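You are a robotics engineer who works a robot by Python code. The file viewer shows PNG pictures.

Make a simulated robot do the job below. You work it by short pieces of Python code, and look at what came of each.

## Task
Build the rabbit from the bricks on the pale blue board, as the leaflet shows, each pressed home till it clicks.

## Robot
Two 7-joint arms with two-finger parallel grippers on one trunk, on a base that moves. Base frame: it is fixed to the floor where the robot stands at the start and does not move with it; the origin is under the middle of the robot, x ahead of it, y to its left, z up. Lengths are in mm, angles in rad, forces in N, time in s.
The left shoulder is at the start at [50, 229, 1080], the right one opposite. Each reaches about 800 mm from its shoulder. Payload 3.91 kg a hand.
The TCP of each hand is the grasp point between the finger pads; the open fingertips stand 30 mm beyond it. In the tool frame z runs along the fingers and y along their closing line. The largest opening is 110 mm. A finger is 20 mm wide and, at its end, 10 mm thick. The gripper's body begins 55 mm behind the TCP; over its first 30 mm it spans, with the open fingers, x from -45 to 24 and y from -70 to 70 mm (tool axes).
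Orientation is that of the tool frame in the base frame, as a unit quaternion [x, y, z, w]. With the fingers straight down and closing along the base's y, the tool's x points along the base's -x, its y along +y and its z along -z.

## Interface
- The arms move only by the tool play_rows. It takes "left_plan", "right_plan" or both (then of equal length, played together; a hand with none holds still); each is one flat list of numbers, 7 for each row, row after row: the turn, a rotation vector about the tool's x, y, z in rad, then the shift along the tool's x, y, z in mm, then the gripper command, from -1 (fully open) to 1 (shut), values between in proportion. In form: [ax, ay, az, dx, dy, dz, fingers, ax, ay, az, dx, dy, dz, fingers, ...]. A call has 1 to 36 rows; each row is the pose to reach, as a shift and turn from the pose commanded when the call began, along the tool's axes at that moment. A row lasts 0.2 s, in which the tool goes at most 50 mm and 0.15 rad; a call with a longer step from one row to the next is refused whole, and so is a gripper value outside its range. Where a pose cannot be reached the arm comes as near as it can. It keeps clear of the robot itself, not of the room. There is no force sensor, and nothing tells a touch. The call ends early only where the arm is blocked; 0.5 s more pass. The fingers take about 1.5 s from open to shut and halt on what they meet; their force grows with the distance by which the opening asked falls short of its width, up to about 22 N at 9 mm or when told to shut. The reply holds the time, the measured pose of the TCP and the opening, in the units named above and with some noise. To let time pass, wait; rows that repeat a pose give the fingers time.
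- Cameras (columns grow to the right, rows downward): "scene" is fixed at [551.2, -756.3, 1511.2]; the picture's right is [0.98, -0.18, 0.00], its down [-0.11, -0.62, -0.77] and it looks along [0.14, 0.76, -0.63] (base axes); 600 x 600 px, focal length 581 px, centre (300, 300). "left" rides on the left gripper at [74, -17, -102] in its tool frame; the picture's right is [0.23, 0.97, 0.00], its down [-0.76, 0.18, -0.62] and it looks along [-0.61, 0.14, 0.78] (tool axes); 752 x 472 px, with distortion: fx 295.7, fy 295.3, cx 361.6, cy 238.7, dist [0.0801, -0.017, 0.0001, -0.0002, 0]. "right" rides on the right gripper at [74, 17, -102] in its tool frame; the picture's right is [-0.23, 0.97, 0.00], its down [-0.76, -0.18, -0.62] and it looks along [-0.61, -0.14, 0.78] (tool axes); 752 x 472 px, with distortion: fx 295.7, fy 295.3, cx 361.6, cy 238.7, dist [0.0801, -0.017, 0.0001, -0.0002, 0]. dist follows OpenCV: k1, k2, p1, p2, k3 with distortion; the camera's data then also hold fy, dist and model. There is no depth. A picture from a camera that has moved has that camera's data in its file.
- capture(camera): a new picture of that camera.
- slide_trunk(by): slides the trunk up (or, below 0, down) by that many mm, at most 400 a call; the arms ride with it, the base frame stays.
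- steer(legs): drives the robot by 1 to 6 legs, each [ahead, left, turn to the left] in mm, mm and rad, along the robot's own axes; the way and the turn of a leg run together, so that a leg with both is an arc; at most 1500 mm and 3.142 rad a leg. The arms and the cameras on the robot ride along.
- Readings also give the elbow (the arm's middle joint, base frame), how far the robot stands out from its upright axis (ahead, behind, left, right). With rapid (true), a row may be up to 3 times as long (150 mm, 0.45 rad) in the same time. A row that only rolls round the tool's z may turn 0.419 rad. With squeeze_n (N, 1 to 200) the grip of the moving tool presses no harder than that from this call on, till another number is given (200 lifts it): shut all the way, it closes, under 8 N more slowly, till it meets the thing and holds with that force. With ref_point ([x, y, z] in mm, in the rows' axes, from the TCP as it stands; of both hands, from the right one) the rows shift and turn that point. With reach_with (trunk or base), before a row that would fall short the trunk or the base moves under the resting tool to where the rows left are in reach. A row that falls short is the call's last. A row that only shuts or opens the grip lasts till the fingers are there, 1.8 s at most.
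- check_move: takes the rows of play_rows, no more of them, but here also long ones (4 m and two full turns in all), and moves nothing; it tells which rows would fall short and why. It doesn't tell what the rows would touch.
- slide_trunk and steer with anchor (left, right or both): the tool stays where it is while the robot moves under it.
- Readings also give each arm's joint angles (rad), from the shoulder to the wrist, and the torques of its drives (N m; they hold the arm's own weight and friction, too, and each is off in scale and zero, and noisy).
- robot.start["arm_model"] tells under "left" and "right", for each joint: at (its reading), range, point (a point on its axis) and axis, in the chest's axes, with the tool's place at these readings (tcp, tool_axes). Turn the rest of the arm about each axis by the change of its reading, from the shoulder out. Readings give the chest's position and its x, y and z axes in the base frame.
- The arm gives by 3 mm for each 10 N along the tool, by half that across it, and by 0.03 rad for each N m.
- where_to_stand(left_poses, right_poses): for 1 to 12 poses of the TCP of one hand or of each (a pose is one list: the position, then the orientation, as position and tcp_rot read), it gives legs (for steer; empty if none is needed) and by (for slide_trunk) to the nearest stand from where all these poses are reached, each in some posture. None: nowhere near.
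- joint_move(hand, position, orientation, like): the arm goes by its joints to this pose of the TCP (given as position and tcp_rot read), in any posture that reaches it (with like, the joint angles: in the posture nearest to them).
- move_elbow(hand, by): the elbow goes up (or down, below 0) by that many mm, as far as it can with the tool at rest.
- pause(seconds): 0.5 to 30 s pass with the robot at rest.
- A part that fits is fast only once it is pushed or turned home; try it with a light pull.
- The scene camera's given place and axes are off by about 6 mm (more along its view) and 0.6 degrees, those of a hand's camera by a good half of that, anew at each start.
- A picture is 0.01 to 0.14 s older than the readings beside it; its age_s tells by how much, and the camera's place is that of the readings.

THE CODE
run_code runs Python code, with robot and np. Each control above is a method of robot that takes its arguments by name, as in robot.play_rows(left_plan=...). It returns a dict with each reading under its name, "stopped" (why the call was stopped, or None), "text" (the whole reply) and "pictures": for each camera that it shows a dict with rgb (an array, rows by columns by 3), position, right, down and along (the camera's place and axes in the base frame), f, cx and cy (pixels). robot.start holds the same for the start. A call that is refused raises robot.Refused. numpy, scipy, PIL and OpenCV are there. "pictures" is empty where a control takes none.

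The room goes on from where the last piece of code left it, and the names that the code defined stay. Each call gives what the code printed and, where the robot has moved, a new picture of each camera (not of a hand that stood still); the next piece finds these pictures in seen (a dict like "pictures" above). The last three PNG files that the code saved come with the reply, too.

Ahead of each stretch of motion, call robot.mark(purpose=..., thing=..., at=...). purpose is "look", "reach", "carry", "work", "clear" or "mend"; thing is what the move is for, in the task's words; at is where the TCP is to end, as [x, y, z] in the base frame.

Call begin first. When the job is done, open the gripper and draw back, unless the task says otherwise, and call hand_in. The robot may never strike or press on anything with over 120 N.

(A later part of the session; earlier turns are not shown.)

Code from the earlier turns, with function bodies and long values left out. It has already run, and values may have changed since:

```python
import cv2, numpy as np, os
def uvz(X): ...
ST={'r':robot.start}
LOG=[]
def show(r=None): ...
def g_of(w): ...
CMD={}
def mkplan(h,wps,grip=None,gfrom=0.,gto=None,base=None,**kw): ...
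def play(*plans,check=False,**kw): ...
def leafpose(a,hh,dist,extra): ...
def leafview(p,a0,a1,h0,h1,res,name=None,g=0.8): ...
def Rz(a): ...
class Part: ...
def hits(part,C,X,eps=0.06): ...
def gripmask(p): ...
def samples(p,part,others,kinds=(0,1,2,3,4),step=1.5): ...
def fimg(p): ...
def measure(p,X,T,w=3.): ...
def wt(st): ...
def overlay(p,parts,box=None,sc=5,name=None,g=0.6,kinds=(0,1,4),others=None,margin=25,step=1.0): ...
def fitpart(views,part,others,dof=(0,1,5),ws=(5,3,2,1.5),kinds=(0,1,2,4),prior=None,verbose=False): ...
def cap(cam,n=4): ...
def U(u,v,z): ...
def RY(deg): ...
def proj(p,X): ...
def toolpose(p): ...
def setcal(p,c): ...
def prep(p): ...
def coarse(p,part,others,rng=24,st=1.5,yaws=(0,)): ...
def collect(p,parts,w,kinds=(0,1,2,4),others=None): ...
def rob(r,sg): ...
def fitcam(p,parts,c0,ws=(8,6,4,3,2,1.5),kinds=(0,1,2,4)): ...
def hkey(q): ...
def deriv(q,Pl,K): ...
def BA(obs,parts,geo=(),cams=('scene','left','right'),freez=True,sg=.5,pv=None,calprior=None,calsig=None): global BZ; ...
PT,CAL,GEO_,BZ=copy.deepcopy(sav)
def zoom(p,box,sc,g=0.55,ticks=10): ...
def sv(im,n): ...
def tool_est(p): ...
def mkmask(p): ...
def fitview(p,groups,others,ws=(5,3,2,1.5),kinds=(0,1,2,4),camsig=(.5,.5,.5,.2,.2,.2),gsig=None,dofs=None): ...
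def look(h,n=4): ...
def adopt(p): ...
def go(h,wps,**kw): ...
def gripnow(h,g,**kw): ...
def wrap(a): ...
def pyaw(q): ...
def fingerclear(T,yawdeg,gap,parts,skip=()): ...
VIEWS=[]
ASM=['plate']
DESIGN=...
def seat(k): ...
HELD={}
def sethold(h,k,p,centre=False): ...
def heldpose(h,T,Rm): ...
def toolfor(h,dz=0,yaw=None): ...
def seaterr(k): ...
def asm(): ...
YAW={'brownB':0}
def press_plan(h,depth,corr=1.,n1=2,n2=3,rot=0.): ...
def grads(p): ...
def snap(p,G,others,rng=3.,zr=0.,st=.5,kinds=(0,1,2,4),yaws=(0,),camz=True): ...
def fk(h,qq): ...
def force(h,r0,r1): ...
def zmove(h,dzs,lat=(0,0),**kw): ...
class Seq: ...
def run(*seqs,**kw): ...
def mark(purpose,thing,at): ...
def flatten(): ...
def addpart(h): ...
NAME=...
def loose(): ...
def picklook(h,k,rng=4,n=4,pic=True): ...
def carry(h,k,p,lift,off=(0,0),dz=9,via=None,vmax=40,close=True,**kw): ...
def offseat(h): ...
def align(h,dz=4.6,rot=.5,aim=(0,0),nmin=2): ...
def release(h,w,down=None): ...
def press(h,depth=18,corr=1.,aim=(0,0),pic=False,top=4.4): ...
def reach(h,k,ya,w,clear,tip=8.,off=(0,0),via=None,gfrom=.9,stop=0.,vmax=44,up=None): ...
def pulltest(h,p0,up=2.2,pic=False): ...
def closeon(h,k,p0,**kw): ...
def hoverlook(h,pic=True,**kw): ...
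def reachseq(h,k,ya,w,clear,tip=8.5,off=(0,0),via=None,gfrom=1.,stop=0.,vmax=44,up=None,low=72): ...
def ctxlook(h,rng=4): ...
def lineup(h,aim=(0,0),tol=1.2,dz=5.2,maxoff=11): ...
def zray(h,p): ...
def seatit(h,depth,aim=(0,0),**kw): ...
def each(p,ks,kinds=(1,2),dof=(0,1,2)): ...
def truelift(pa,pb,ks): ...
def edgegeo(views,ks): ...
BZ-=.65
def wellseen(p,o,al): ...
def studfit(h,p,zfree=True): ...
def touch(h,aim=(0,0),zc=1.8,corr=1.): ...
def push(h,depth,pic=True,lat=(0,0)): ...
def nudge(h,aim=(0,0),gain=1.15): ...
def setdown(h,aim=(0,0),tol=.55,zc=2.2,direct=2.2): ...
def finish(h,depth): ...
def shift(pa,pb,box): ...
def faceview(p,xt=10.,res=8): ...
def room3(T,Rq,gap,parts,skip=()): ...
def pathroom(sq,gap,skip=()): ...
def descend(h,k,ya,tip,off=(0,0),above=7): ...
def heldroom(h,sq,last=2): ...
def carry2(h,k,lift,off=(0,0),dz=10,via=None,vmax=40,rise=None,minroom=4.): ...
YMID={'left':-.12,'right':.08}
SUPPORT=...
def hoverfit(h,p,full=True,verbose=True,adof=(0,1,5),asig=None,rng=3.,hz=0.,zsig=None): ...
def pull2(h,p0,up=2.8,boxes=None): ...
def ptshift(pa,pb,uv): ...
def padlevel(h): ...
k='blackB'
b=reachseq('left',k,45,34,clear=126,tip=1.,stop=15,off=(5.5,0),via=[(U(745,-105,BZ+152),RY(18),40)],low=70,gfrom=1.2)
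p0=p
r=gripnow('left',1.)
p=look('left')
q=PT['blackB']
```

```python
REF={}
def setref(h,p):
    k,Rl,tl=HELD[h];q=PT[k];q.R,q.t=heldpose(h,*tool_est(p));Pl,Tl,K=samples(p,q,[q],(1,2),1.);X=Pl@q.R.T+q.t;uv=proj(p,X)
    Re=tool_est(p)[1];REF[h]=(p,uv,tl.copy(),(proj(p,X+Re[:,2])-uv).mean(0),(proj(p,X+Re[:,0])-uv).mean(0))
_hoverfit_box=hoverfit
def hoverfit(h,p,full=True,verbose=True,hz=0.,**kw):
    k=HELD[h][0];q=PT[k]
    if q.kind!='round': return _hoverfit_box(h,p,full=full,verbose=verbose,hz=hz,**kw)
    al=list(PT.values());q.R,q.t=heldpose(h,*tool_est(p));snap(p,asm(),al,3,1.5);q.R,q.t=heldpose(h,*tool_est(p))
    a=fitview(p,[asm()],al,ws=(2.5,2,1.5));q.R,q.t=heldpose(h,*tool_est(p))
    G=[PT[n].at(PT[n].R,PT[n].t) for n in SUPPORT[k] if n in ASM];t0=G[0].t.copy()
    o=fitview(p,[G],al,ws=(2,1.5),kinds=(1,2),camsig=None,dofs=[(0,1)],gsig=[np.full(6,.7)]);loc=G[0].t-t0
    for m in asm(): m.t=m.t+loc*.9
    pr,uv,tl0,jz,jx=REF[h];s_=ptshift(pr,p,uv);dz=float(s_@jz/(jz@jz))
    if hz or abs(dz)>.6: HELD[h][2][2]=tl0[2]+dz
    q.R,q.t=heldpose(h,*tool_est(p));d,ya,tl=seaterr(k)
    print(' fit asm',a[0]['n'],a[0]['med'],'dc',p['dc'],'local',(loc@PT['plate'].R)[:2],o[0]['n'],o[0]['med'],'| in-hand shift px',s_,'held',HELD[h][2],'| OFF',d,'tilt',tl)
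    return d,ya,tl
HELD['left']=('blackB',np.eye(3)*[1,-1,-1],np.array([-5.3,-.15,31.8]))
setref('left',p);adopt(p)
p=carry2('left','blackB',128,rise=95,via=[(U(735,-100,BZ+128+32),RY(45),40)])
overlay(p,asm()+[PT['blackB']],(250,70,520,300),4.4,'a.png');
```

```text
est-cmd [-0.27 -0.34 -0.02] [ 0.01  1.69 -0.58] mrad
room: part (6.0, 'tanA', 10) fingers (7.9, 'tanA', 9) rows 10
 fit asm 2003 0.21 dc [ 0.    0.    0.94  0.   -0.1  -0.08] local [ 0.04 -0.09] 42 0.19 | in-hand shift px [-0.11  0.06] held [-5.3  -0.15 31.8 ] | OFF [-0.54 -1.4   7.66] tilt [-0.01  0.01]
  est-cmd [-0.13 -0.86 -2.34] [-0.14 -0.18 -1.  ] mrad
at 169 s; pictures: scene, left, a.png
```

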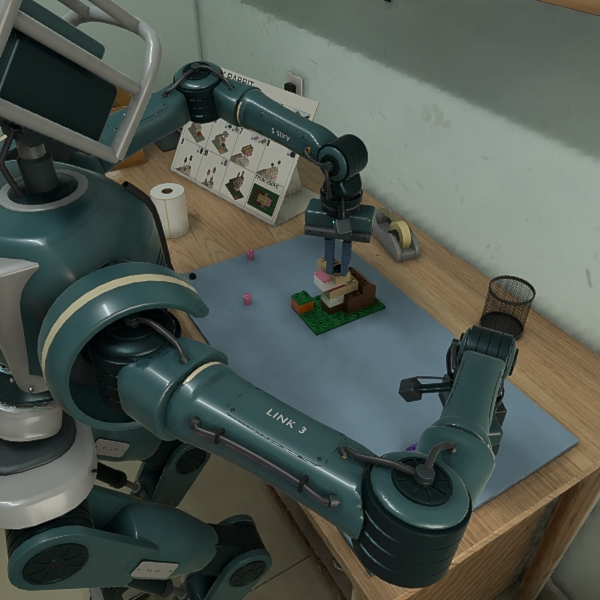

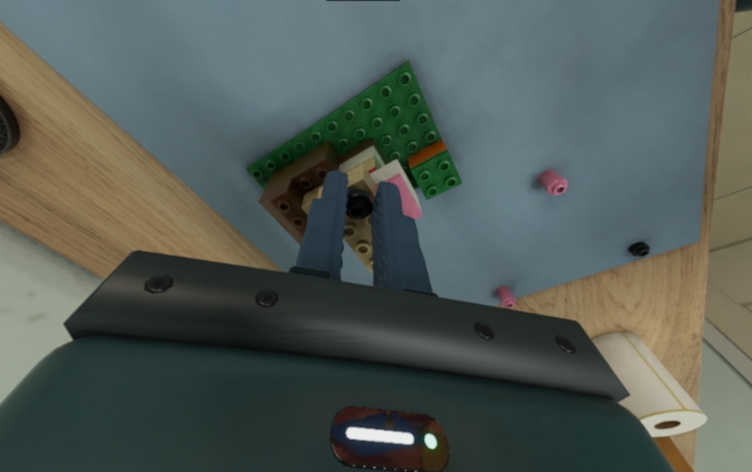

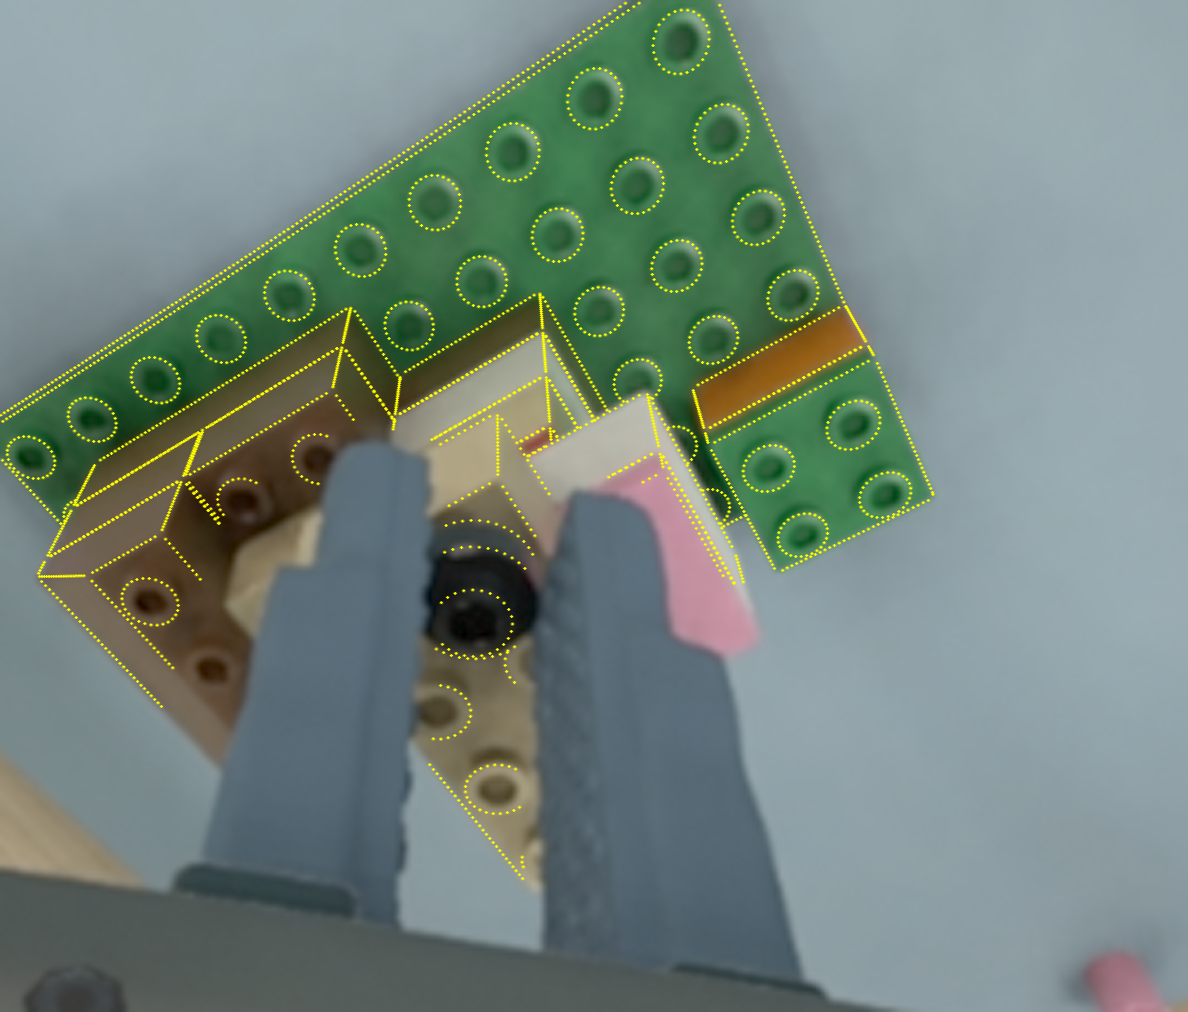

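```python
ok=setdown('left',zc=2.5,tol=.5);print(ok)
p=VIEWS[-1];overlay(p,asm()+[PT['blackB']],(310,150,420,270),9,'a.png');
```

```text
fit asm 1989 0.22 dc [ 0.   -0.   -0.1   0.   -0.01 -0.01] local [ 0.06 -0.18] 45 0.22 | in-hand shift px [-0.04  0.09] held [-5.3  -0.15 31.8 ] | OFF [-0.03 -0.16  3.4 ] tilt [-0.07  0.14]
TOUCH off [-0.04 -0.15  3.4 ] yaw 0 force [-0.02 -1.11  2.1 ]
True
at 170 s; pictures: scene, left, a.png
```

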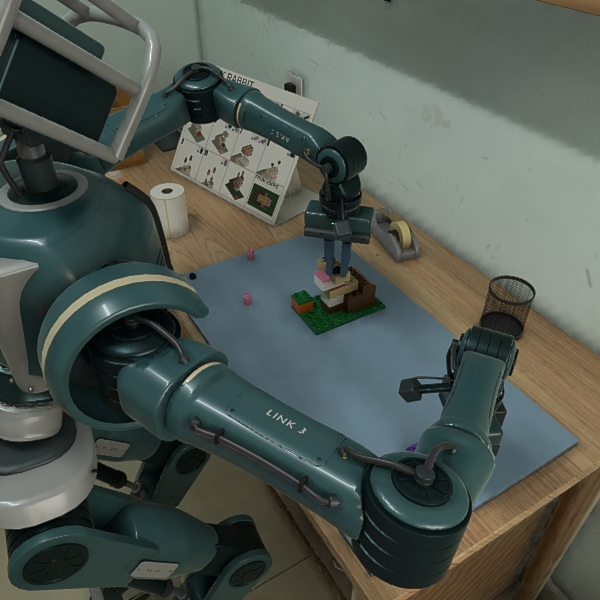

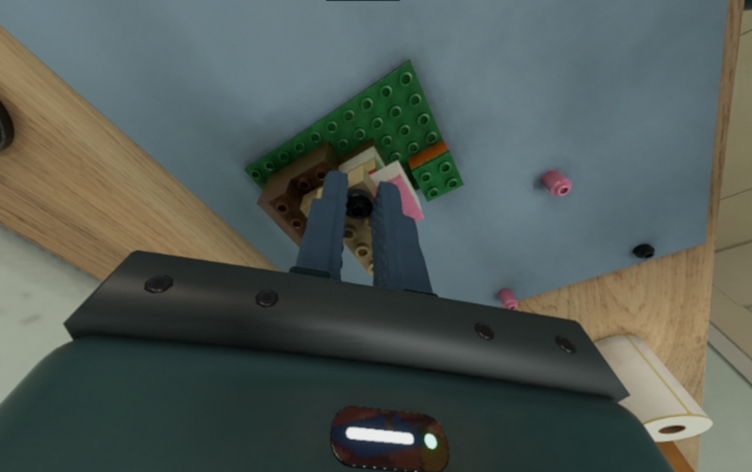

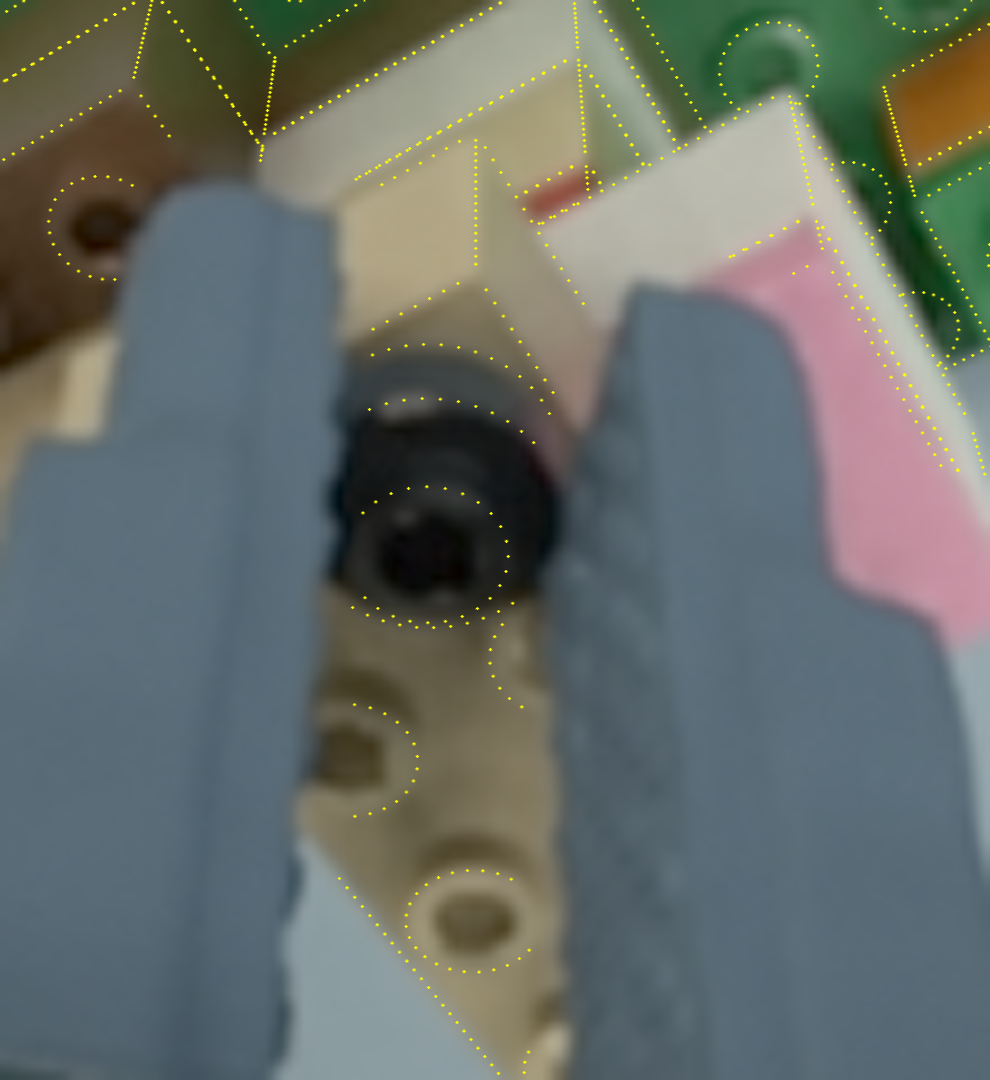

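```python
p,d=push('left',5,pic=False)
if abs(d[2])<.9:
    p2,o=pull2('left',p,up=2.3)
    sv(np.hstack([zoom(p,(320,150,410,270),7,g=.6),zoom(p2,(320,150,410,270),7,g=.6)]),'a.png')
```

```text
force [-0.84  1.38 10.31] gap 15.0
 fit asm 1965 0.21 dc [-0.    0.   -0.16 -0.12  0.12  0.09] local [ 0.01 -0.21] 50 0.18 | in-hand shift px [-0.08  0.03] held [-5.3  -0.15 31.77] | OFF [ 0.02 -0.26  0.1 ] tilt [-0.11  0.06]
PRESSED off [ 0.02 -0.26  0.1 ] (edges [ 0.02 -0.26  0.1 ] ) on ray [ 0.13 -0.08 -0.24] held [-5.3  -0.15 31.77] defl -5.1
PULL force [ 0.23  0.02 -1.65] given up [ 0.7  -1.88  1.64]
 shifts px: part [0.01 0.03] | model {'tanA': array([-0.09, -0.27]), 'white23': array([-0.15, -0.58]), 'green22': array([-0.29, -1.04]), 'orange': array([-0.34, -1.01]), 'slope': array([-0.26, -0.6 ]), 'white22': array([-0.27, -0.86]), 'brownA': array([-0.46, -0.57]), 'brownC': array([-0.43, -0.7 ]), 'brown22': array([-0.26, -0.85]), 'brownB': array([-0.45, -0.8 ]), 'plate': array([-0.39, -1.12])} | loose {'blackA': array([-1.29, -1.25]), 'pinkA': array([-1.04, -1.22])}
at 172 s; pictures: scene, a.png
```

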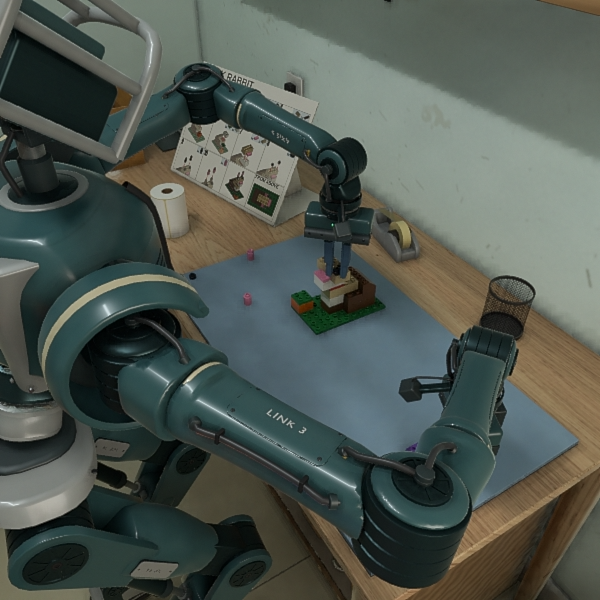

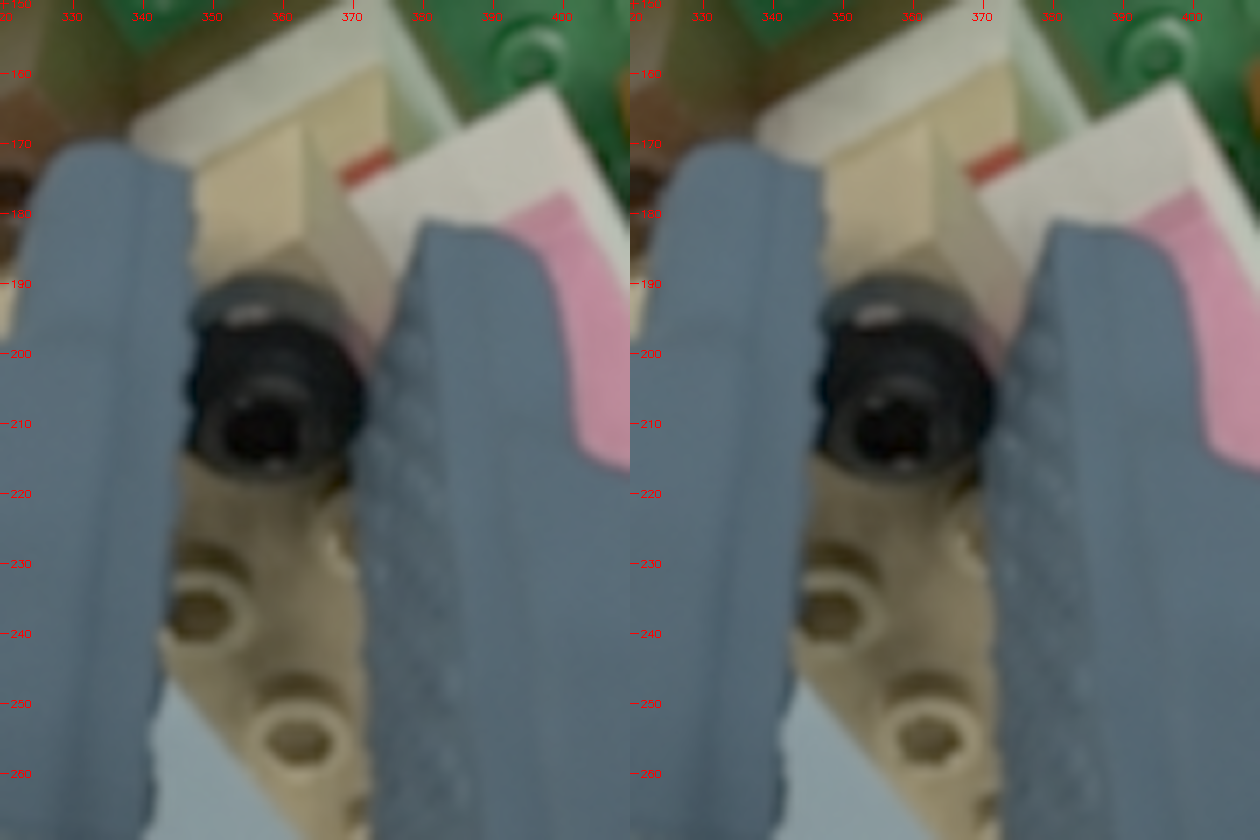

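```python
def roundlook(h,k,dz=.45,rng=4):
    """round parts are too small to give their own distance: take the height from the readings"""
    p=look(h);p['dc'][2]=dz;setcal(p,CAL[h]+p['dc']);q=PT[k];al=list(PT.values())
    snap(p,[q],al,rng,0,st=.5);o=fitview(p,[[q]],al,ws=(2.5,2,1.5),camsig=None,dofs=[(0,1)])
    Te,Re=tool_est(p);print(k,o[0]['n'],o[0]['med'],'in tool',(q.t-Te)@Re,'reading z',ST['r'][h+'_position'][2],'est z',Te[2].round(1),'tilt',np.degrees(Re[:2,2]));adopt(p);return p
def descend_r(h,k,ya,tip,off=(0,0),above=7):
    q=PT[k];T=q.t+[0,0,30+tip]+RY(ya).apply([off[0],off[1],0]);sq=Seq(h);T0=sq.end()[0]
    sq.path([(T+[0,0,min(above,(T0[2]-T[2])*.75)],RY(ya),3),(T,RY(ya))],vmax=9);mark('reach',NAME[k],T);play(sq.plan())
    return roundlook(h,k,rng=2)
def close_r(h,k,p0,dz=.45):
    sethold(h,k,p0,True);t0=HELD[h][2].copy();r=gripnow(h,1.);q=PT[k]
    p=look(h);p['dc'][2]=dz;setcal(p,CAL[h]+p['dc']);q.R,q.t=heldpose(h,*tool_est(p));q.t[2]=BZ
    snap(p,[q],[q],1.,0);o=fitview(p,[[q]],list(PT.values()),ws=(2,1.5),camsig=None,dofs=[(0,1)]);sethold(h,k,p)
    print('gap',r[h+'_finger_gap'],'before',t0,'held',HELD[h][2],o[0]['n'],o[0]['med'],'tilt',np.degrees(HELD[h][1][:2,2]))
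    overlay(p,[q],(320,160,400,240),10,'b.png',kinds=(0,1,2,4))
    t=HELD[h][2];t[1]=(t[1]+YMID[h])/2;HELD[h]=(k,np.diag([1.,-1,-1]),t);setref(h,p);adopt(p);return p
release('left',25)
k='blackA';b=reachseq('left',k,-45,34,clear=128,tip=1.,stop=14,off=(5.8,0),via=[(U(700,-140,BZ+150),RY(15),40)],low=70,gfrom=1.2)
print(pathroom(b,34,['tanA','blackB',k]),len(b.sm))
mark('reach',NAME[k],PT[k].t+[0,0,31]);run(b);show()
p=roundlook('left',k)
p=descend_r('left',k,-45,.8,off=(5.8,0))
overlay(p,list(PT.values()),(320,150,410,240),10,'a.png');
```

```text
blackA finger room [(107.1, 'pinkB'), (127.3, 'pinkA'), (220.4, 'green22')]
(25.2, 'tile', 3) 14
left [509.0, 250.8, 814.8] uv [564.78  54.85 814.8 ] [0.208, 0.978, 0.0, 0.001] gap 34.1 q [1.744, 1.344, -2.066, 2.464, -1.805, 1.337, -2.782] elbow [288.3, 443.5, 1079.7]
right [877.0, -287.0, 811.2] uv [ 719.1  -578.27  811.2 ] [0.038, 0.999, 0.0, -0.001] gap 35.9 q [1.522, 1.199, -1.742, 1.784, -1.63, 1.367, -2.115] elbow [692.7, -514.1, 1065.3]
t 175.6 stopped None base [341.4, -97.9, 0.355] [342.9, -98.2, 1072.9] [482.0, 295.0, 591.0, 574.0]
blackA 82 0.51 in tool [-7.98  1.18 44.19] reading z 814.8 est z 814.0 tilt [-0.04  0.02]
  est-cmd [-2.65  2.21 -0.8 ] [0.35 0.73 2.22] mrad
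blackA 88 0.59 in tool [-4.02 -0.45 30.06] reading z 802.9 est z 799.9 tilt [-0.12  0.09]
  est-cmd [ 1.01 -0.96 -0.72] [1.54 2.13 0.25] mrad
at 177 s; pictures: scene, left, a.png
```

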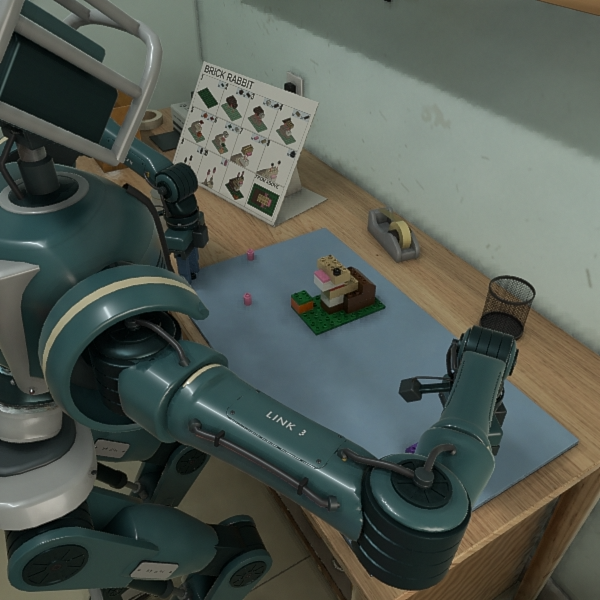

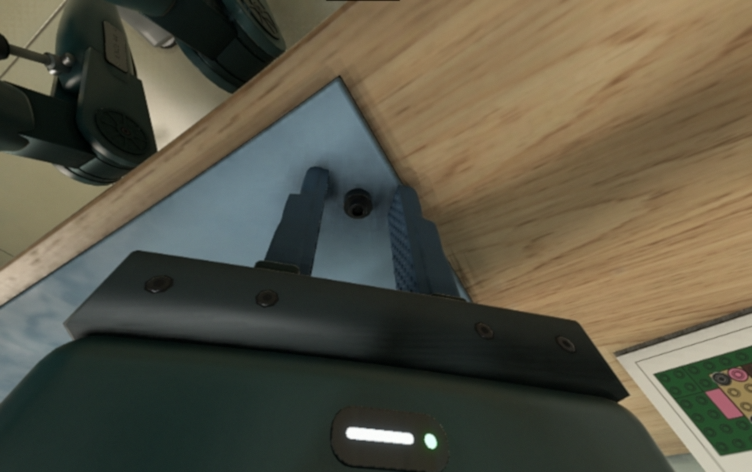

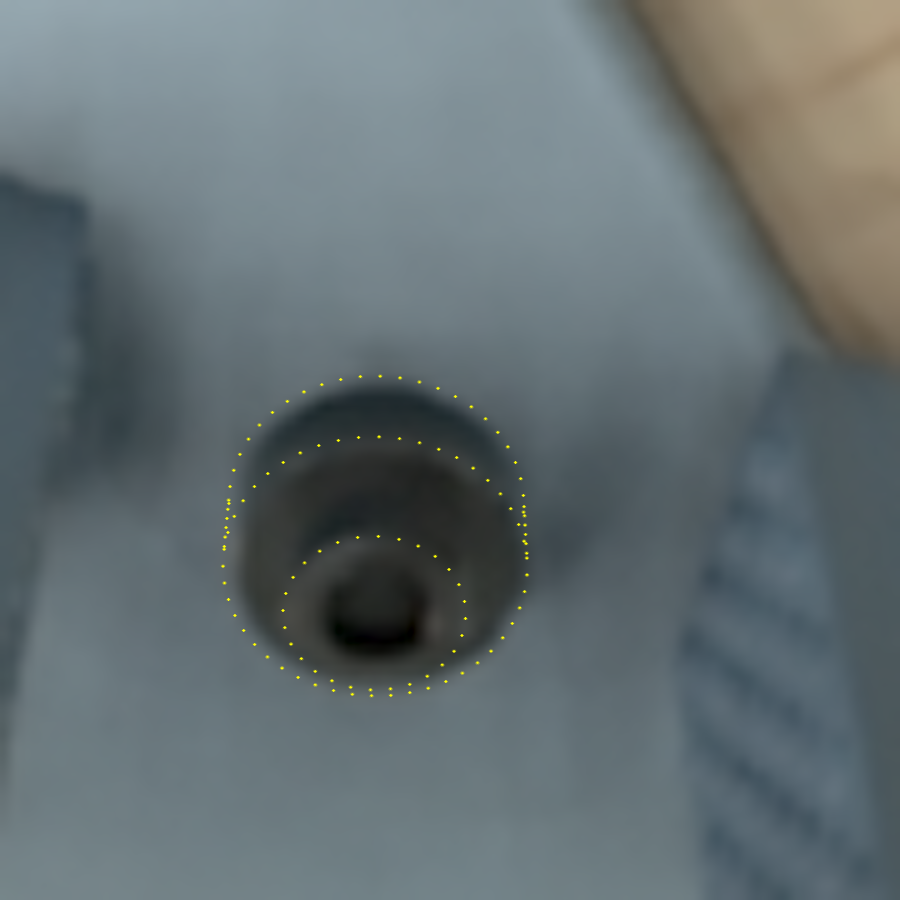

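```python
print(force('left',LOG[-2],LOG[-1])[0])
def zbest(h,p):
    r=ST['r'];T,Rm,_,_=fk(h,r[h+'_joint angles']);zf=(np.array(r['chest axes']).T@T+r['chest position'])[2]
    return toolpose(p)[0][2],r[h+'_position'][2],zf
print(zbest('left',p))
dzA=toolpose(p)[0][2]-(BZ+31.7);print(dzA)
p['dc'][2]=dzA;setcal(p,CAL['left']+p['dc']);q=PT['blackA'];snap(p,[q],[q],2,0);fitview(p,[[q]],[q],ws=(2,1.5),camsig=None,dofs=[(0,1)]);adopt(p)
p=close_r('left','blackA',p,dz=dzA);print(zbest('left',p))
```

```text
[-0.04 -0.08  1.18]
(np.float64(800.3198003646065), 802.9, np.float64(802.2698104935753))
-1.174998868916532
  est-cmd [ 0.   -0.    1.62] [0. 0. 0.] mrad
gap 15.1 before [-5.1   0.   31.69] held [-4.53 -0.08 31.79] 49 0.49 tilt [0.15 0.03]
  est-cmd [ 0.43 -0.29  0.1 ] [ 0.03 -0.04 -0.29] mrad
(np.float64(800.4223260463086), 803.0, np.float64(802.2806822251324))
at 177 s; pictures: scene, left, b.png
```

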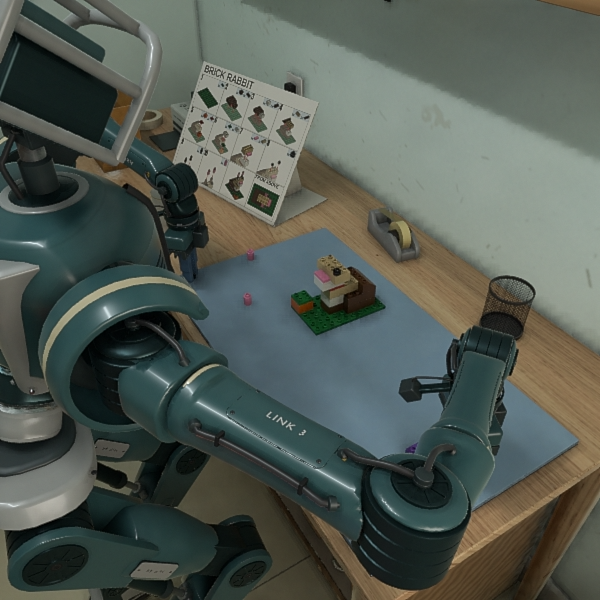

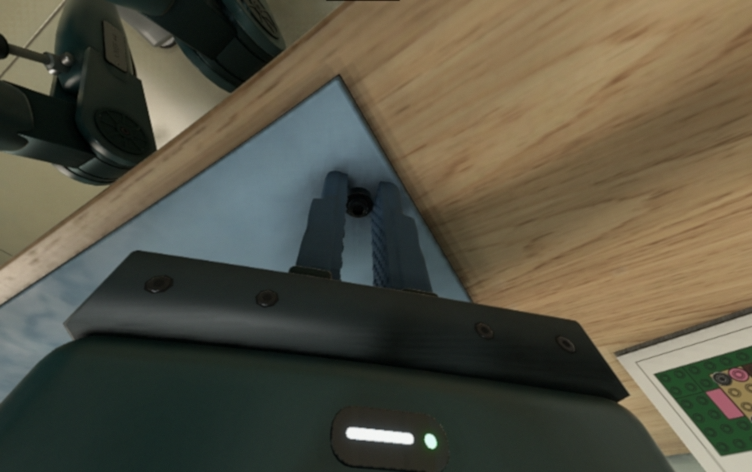

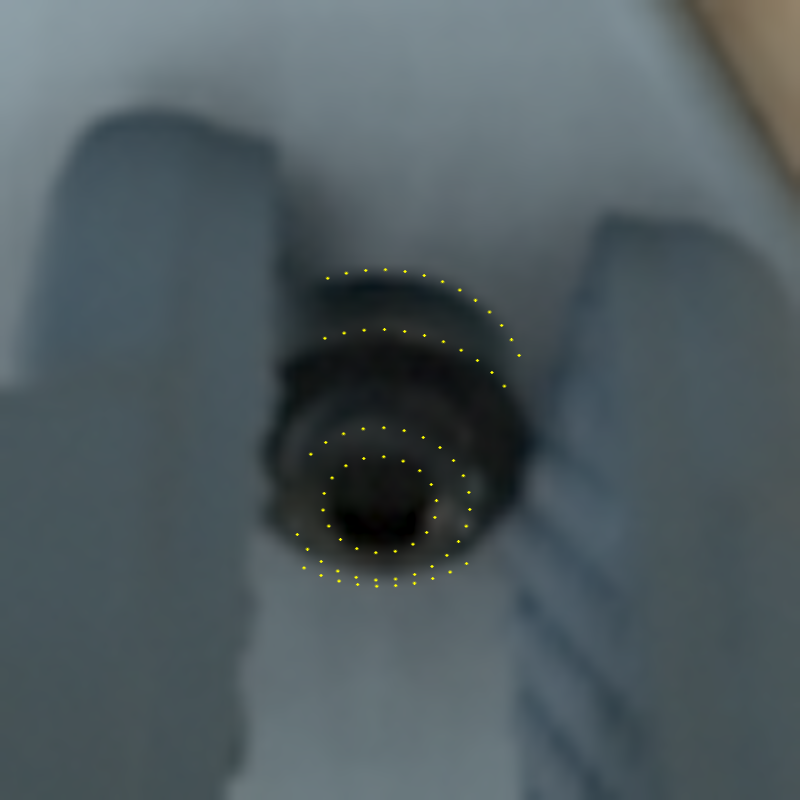

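```python
import inspect
print(HELD['left'], ST['r']['left_finger_gap'])
T,Rq=toolfor('left',0);print(T,uvz(T),Rq.as_rotvec())
for gp in (15.1,20,25): print(gp,room3(T,Rq,gp,asm()))
for k in ['blackA','blackB','earA','earB','pinkA','pinkB','tanA']:
    q=PT[k];print(k,q.kind,q.h,uvz(q.t),DESIGN[k],SUPPORT.get(k),YAW.get(k),NAME.get(k))
print([ (k,np.round(uvz(seat(k)[1]),1)) for k in ['blackA','earA','earB','pinkA','pinkB']])
print(ASM)
s=cap('scene');sv(s['rgb'],'s.png') if False else None
```

```text
('blackA', array([[ 1.,  0.,  0.],
       [ 0., -1.,  0.],
       [ 0.,  0., -1.]]), array([-4.53, -0.1 , 31.79])) 15.1
[758.08 114.3  910.39] [[ 749.58 -160.83  910.39]] [0.66 3.07 0.  ]
15.1 [(0.7, 'tanA'), (14.8, 'tile'), (17.0, 'white23'), (24.2, 'blackB')]
20 [(0.7, 'tanA'), (14.8, 'tile'), (17.0, 'white23'), (23.0, 'blackB')]
25 [(0.7, 'tanA'), (14.8, 'tile'), (17.0, 'white23'), (21.9, 'blackB')]
blackA round 6.17 [[569.44  51.19 769.79]] (6.5, 1.5, 108.8, 0) ['tanA'] -45 black round plate
blackB round 6.17 [[ 751.66 -212.08  878.59]] (6.5, 4.5, 108.8, 0) ['tanA'] 45 black round plate
earA round 19.11 [[ 718.88 -578.18  769.79]] (5.5, 1.5, 108.8, 0) ['tanA'] None brown round brick
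earB round 19.11 [[ 540.47 -554.33  769.79]] (5.5, 4.5, 108.8, 0) ['tanA'] None brown round brick
pinkA round 19.11 [[629.59 -83.89 769.79]] (5.5, 4.5, 127.99999999999999, 0) ['tanA', 'earA', 'earB'] None pink round brick
pinkB round 19.11 [[705.5   48.89 769.79]] (5.5, 1.5, 127.99999999999999, 0) ['tanA', 'earA', 'earB'] None pink round brick
tanA box 19.11 [[ 760.19 -188.27  859.39]] (6, 3, 89.6, 90) ['white23', 'tile'] 0 tan 2x4 brick
[('blackA', array([[ 752.7, -164.1,  878.6]])), ('earA', array([[ 768.7, -164.4,  878.6]])), ('earB', array([[ 767.7, -212.4,  878.6]])), ('pinkA', array([[ 767.7, -212.4,  897.8]])), ('pinkB', array([[ 768.7, -164.4,  897.8]]))]
['plate', 'brownB', 'brownD', 'brown22', 'brownC', 'brownA', 'white22', 'slope', 'tanB', 'red', 'orange', 'green22', 'white23', 'tile', 'tanA', 'blackB']
at 177 s; pictures: none, as the robot has not moved
```

```python
p=carry2('left','blackA',lift=128,rise=95,via=[(U(715,-95,BZ+128+32),RY(-45),40)])
print(offseat('left'))
```

```text
room: part (6.0, 'tanA', 11) fingers (7.8, 'tanA', 10) rows 11
 fit asm 2106 0.25 dc [ 0.    0.   -0.06 -0.    0.06  0.05] local [ 0.21 -0.13] 14 0.26 | in-hand shift px [ 0.26 -0.28] held [-4.53 -0.1  31.79] | OFF [3.01 2.27 9.05] tilt [-0.12  0.03]
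  est-cmd [ 2.84  0.84 -0.96] [ 0.16 -2.18  4.15] mrad
(array([3.01, 2.27, 9.05]), 0, array([-0.12,  0.03]))
at 180 s; pictures: scene, left, a.png
```

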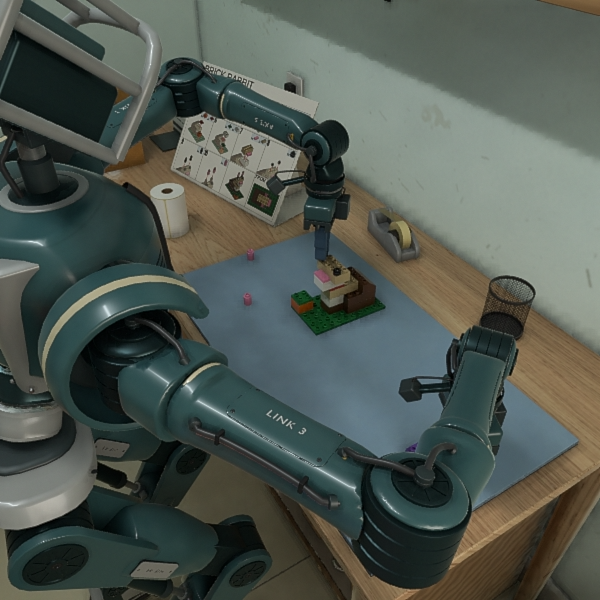

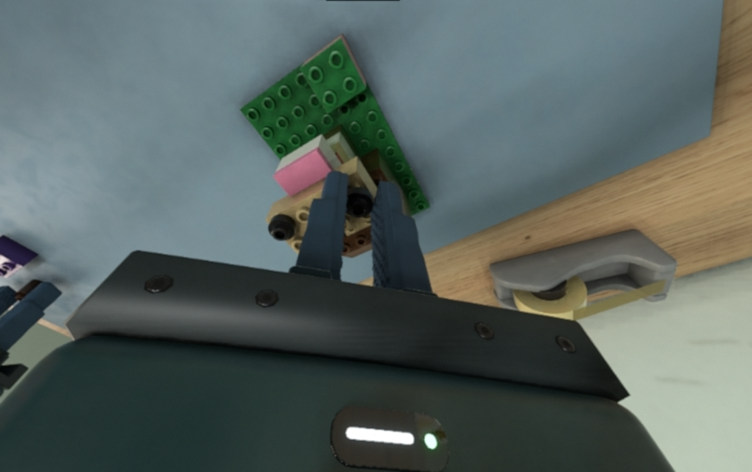

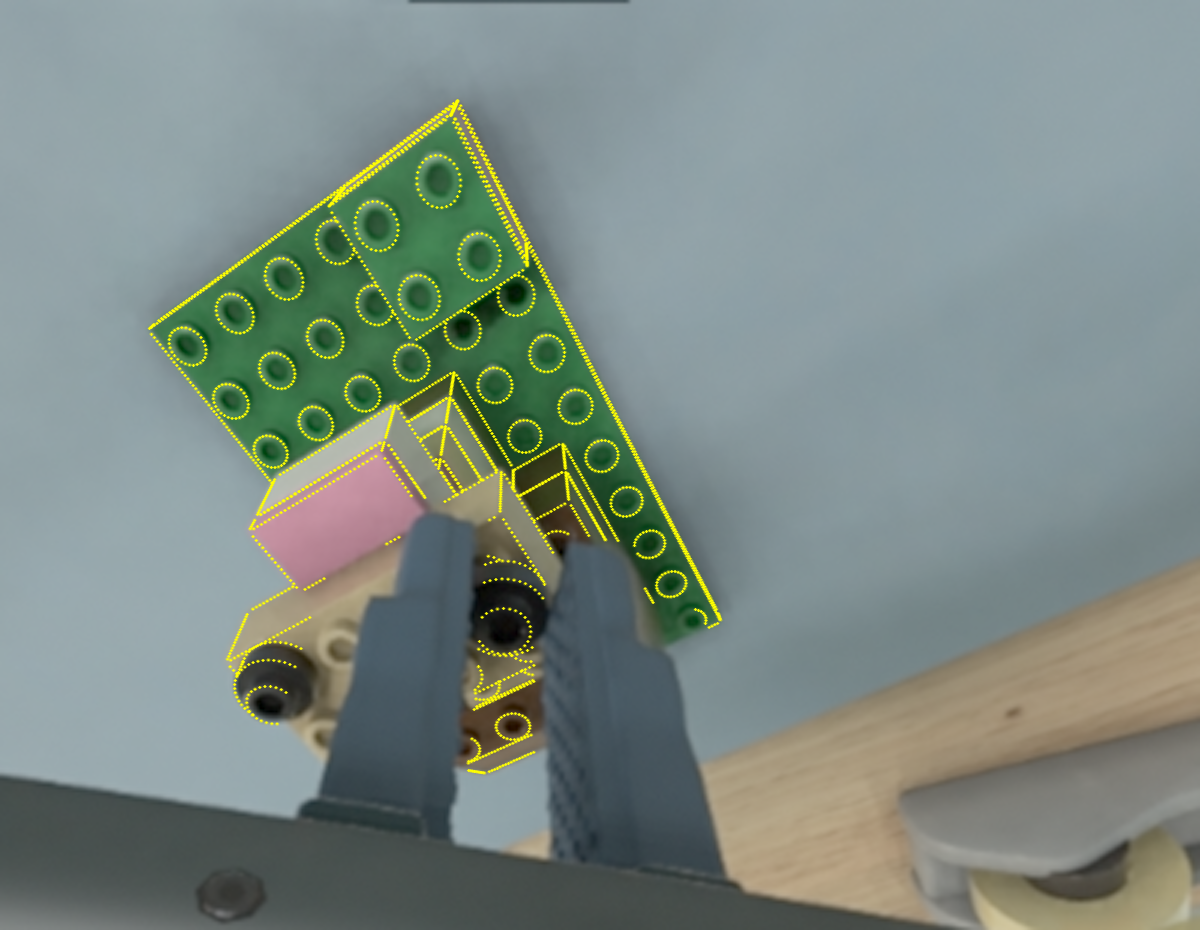

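```python
ok=setdown('left',zc=2.5,tol=.5);print(ok,offseat('left'))
```

```text
fit asm 2089 0.25 dc [-0.    0.   -0.46  0.05  0.05  0.04] local [-0.12 -0.26] 22 0.16 | in-hand shift px [ 0.24 -0.41] held [-4.53 -0.1  31.79] | OFF [-1.67 -0.66  6.65] tilt [-0.2   0.05]
  est-cmd [-1.62 -0.17  0.64] [ 0.3  -2.46 -2.59] mrad
 fit asm 2073 0.25 dc [ 0.    0.   -0.15  0.22  0.    0.  ] local [-0.08 -0.3 ] 22 0.21 | in-hand shift px [ 0.23 -0.43] held [-4.53 -0.1  31.79] | OFF [-0.08  0.05  3.87] tilt [-0.24  0.03]
TOUCH off [-0.09  0.05  3.87] yaw 0 force [ 0.49 -0.72  1.78]
True (array([-0.09,  0.05,  3.87]), 0, array([-0.24,  0.03]))
at 182 s; pictures: scene, left, a.png
```

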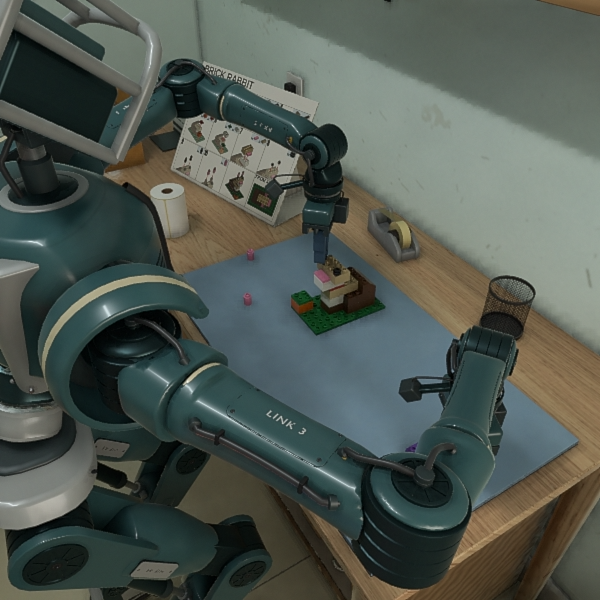

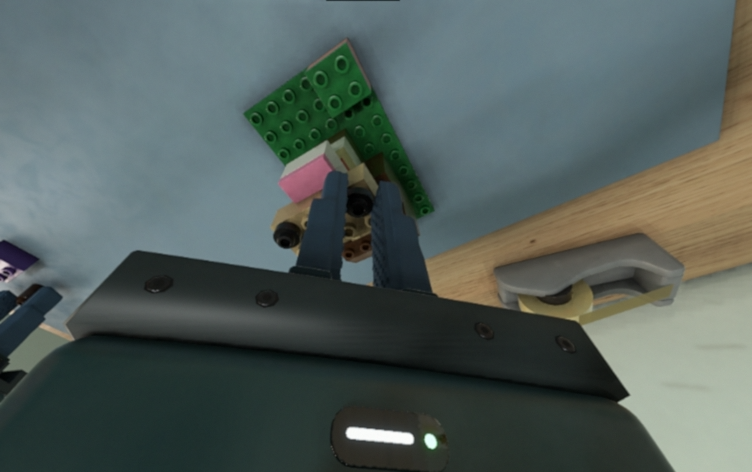

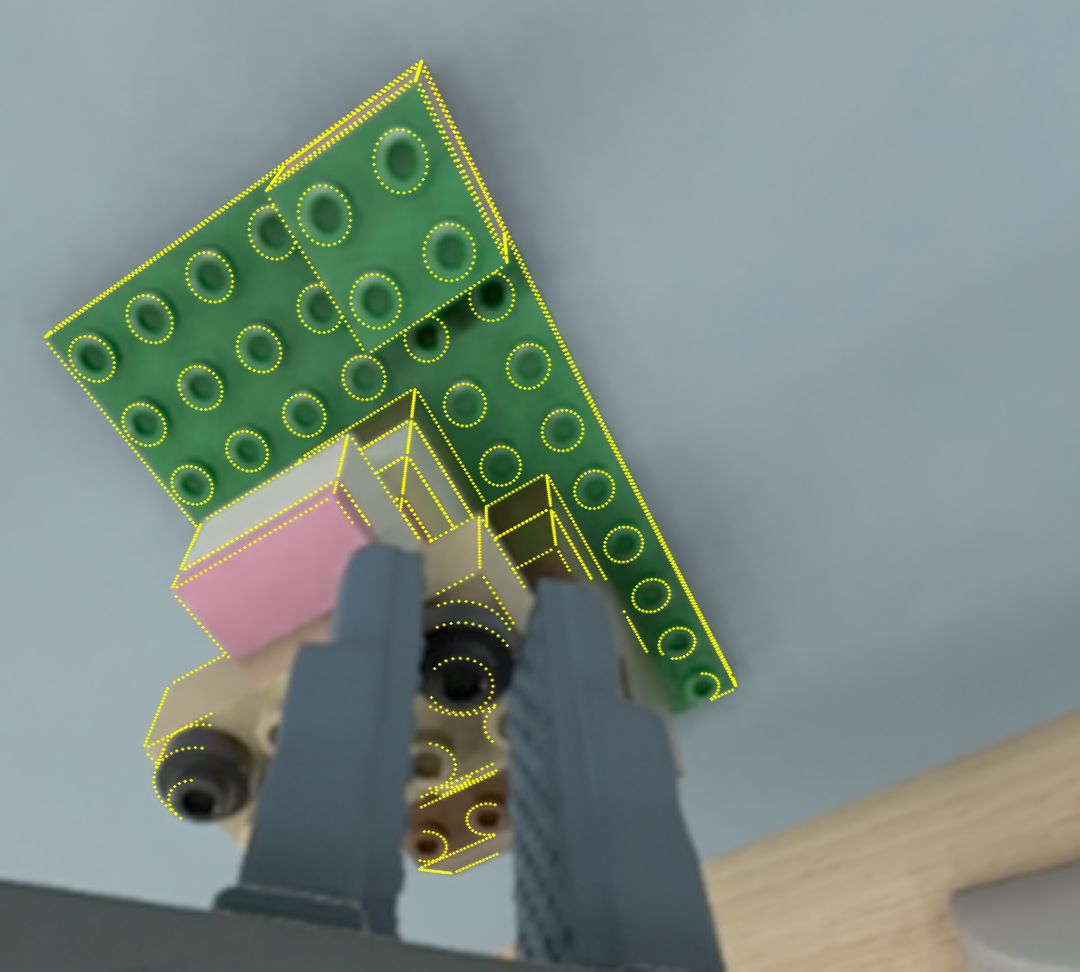

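```python
p,d=push('left',5,pic=False);print(d)
overlay(p,asm()+[PT['blackA']],(260,140,420,280),6,'a.png')
```

```text
force [0.52 2.14 8.78] gap 15.1
 fit asm 2059 0.26 dc [-0.    0.   -0.23  0.02  0.05  0.04] local [-0.17 -0.21] 23 0.38 | in-hand shift px [ 0.21 -0.24] held [-4.53 -0.1  32.02] | OFF [-0.03 -0.02  0.01] tilt [-0.33 -0.01]
PRESSED off [-0.03 -0.02  0.01] (edges [-0.03 -0.02  0.01] ) on ray [-0.02 -0.03 -0.01] held [-4.53 -0.1  32.02] defl -5.2
[-0.03 -0.02  0.01]
at 182 s; pictures: scene, left, a.png
```

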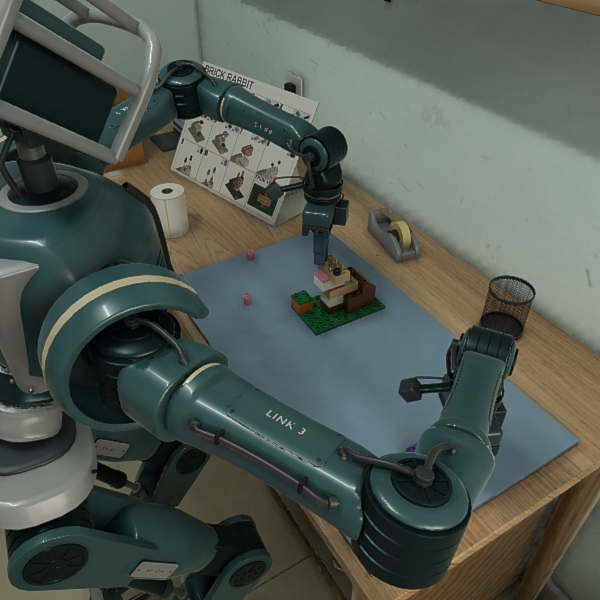

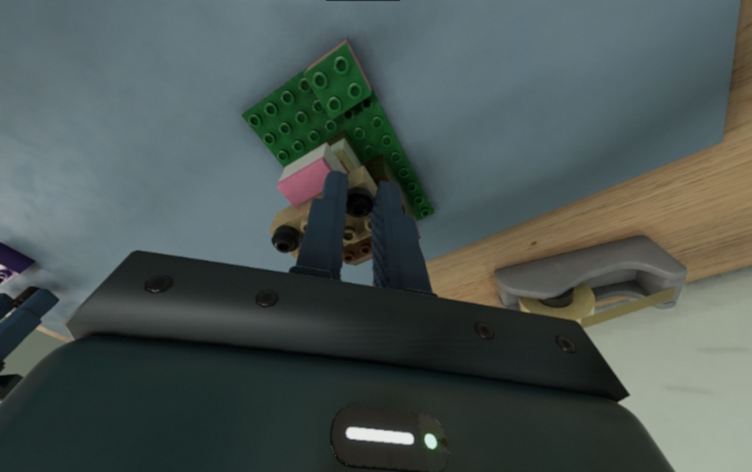

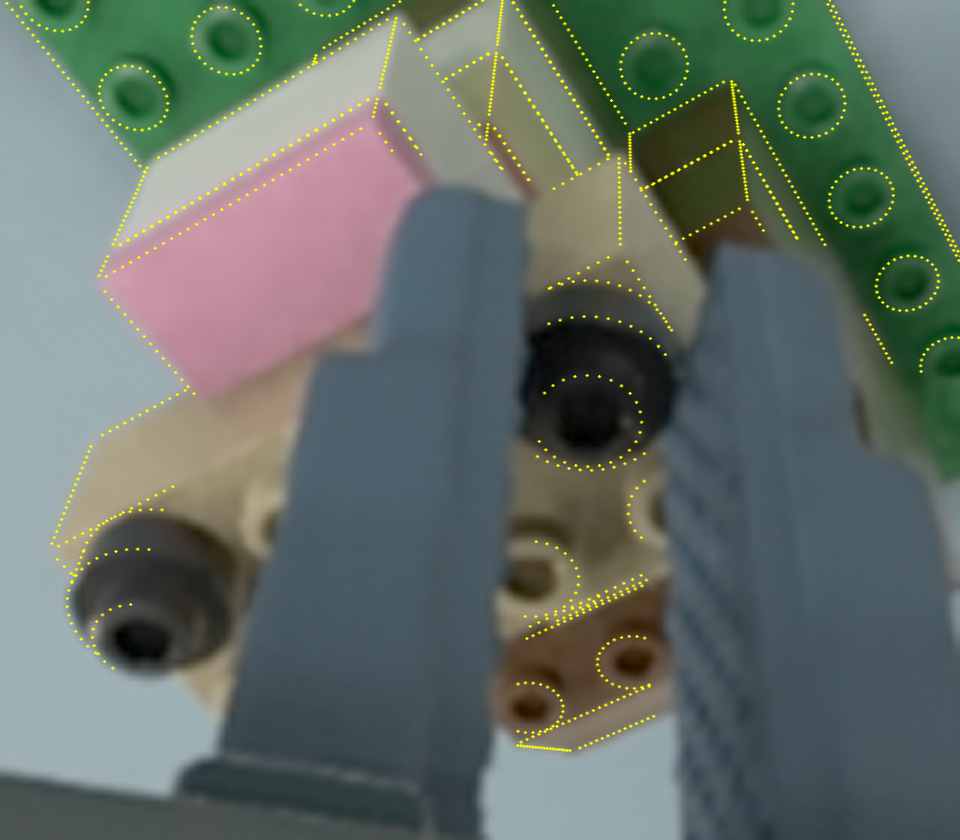

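```python
p2,o=pull2('left',p,up=2.3)
hoverfit('left',p2,hz=3,verbose=True)
```

```text
PULL force [ 0.56 -1.11 -2.95] given up [-2.89 -0.19  1.9 ]
 shifts px: part [ 0.01 -0.06] | model {'tanA': array([-0.09, -0.56]), 'tile': array([ 0.07, -0.49]), 'white23': array([ 0.19, -0.77]), 'green22': array([ 0.42, -1.37]), 'orange': array([ 0.51, -1.79]), 'tanB': array([ 0.11, -1.05]), 'slope': array([ 0.01, -1.09]), 'white22': array([ 0.25, -1.16]), 'brownA': array([ 0.18, -0.22]), 'brown22': array([ 0.27, -0.93]), 'brownD': array([-0.15, -0.87]), 'plate': array([ 0.32, -1.5 ])} | loose {'earA': array([ 3.74, -0.35]), 'purple': array([ 3.95, -0.33])}
 fit asm 2084 0.29 dc [ 0.   -0.    2.03  0.89 -0.01 -0.01] local [ 0.15 -0.43] 24 0.2 | in-hand shift px [ 0.21 -0.27] held [-4.53 -0.1  32.04] | OFF [-0.   -0.08  0.32] tilt [-0.5   0.24]
at 183 s; pictures: scene
```

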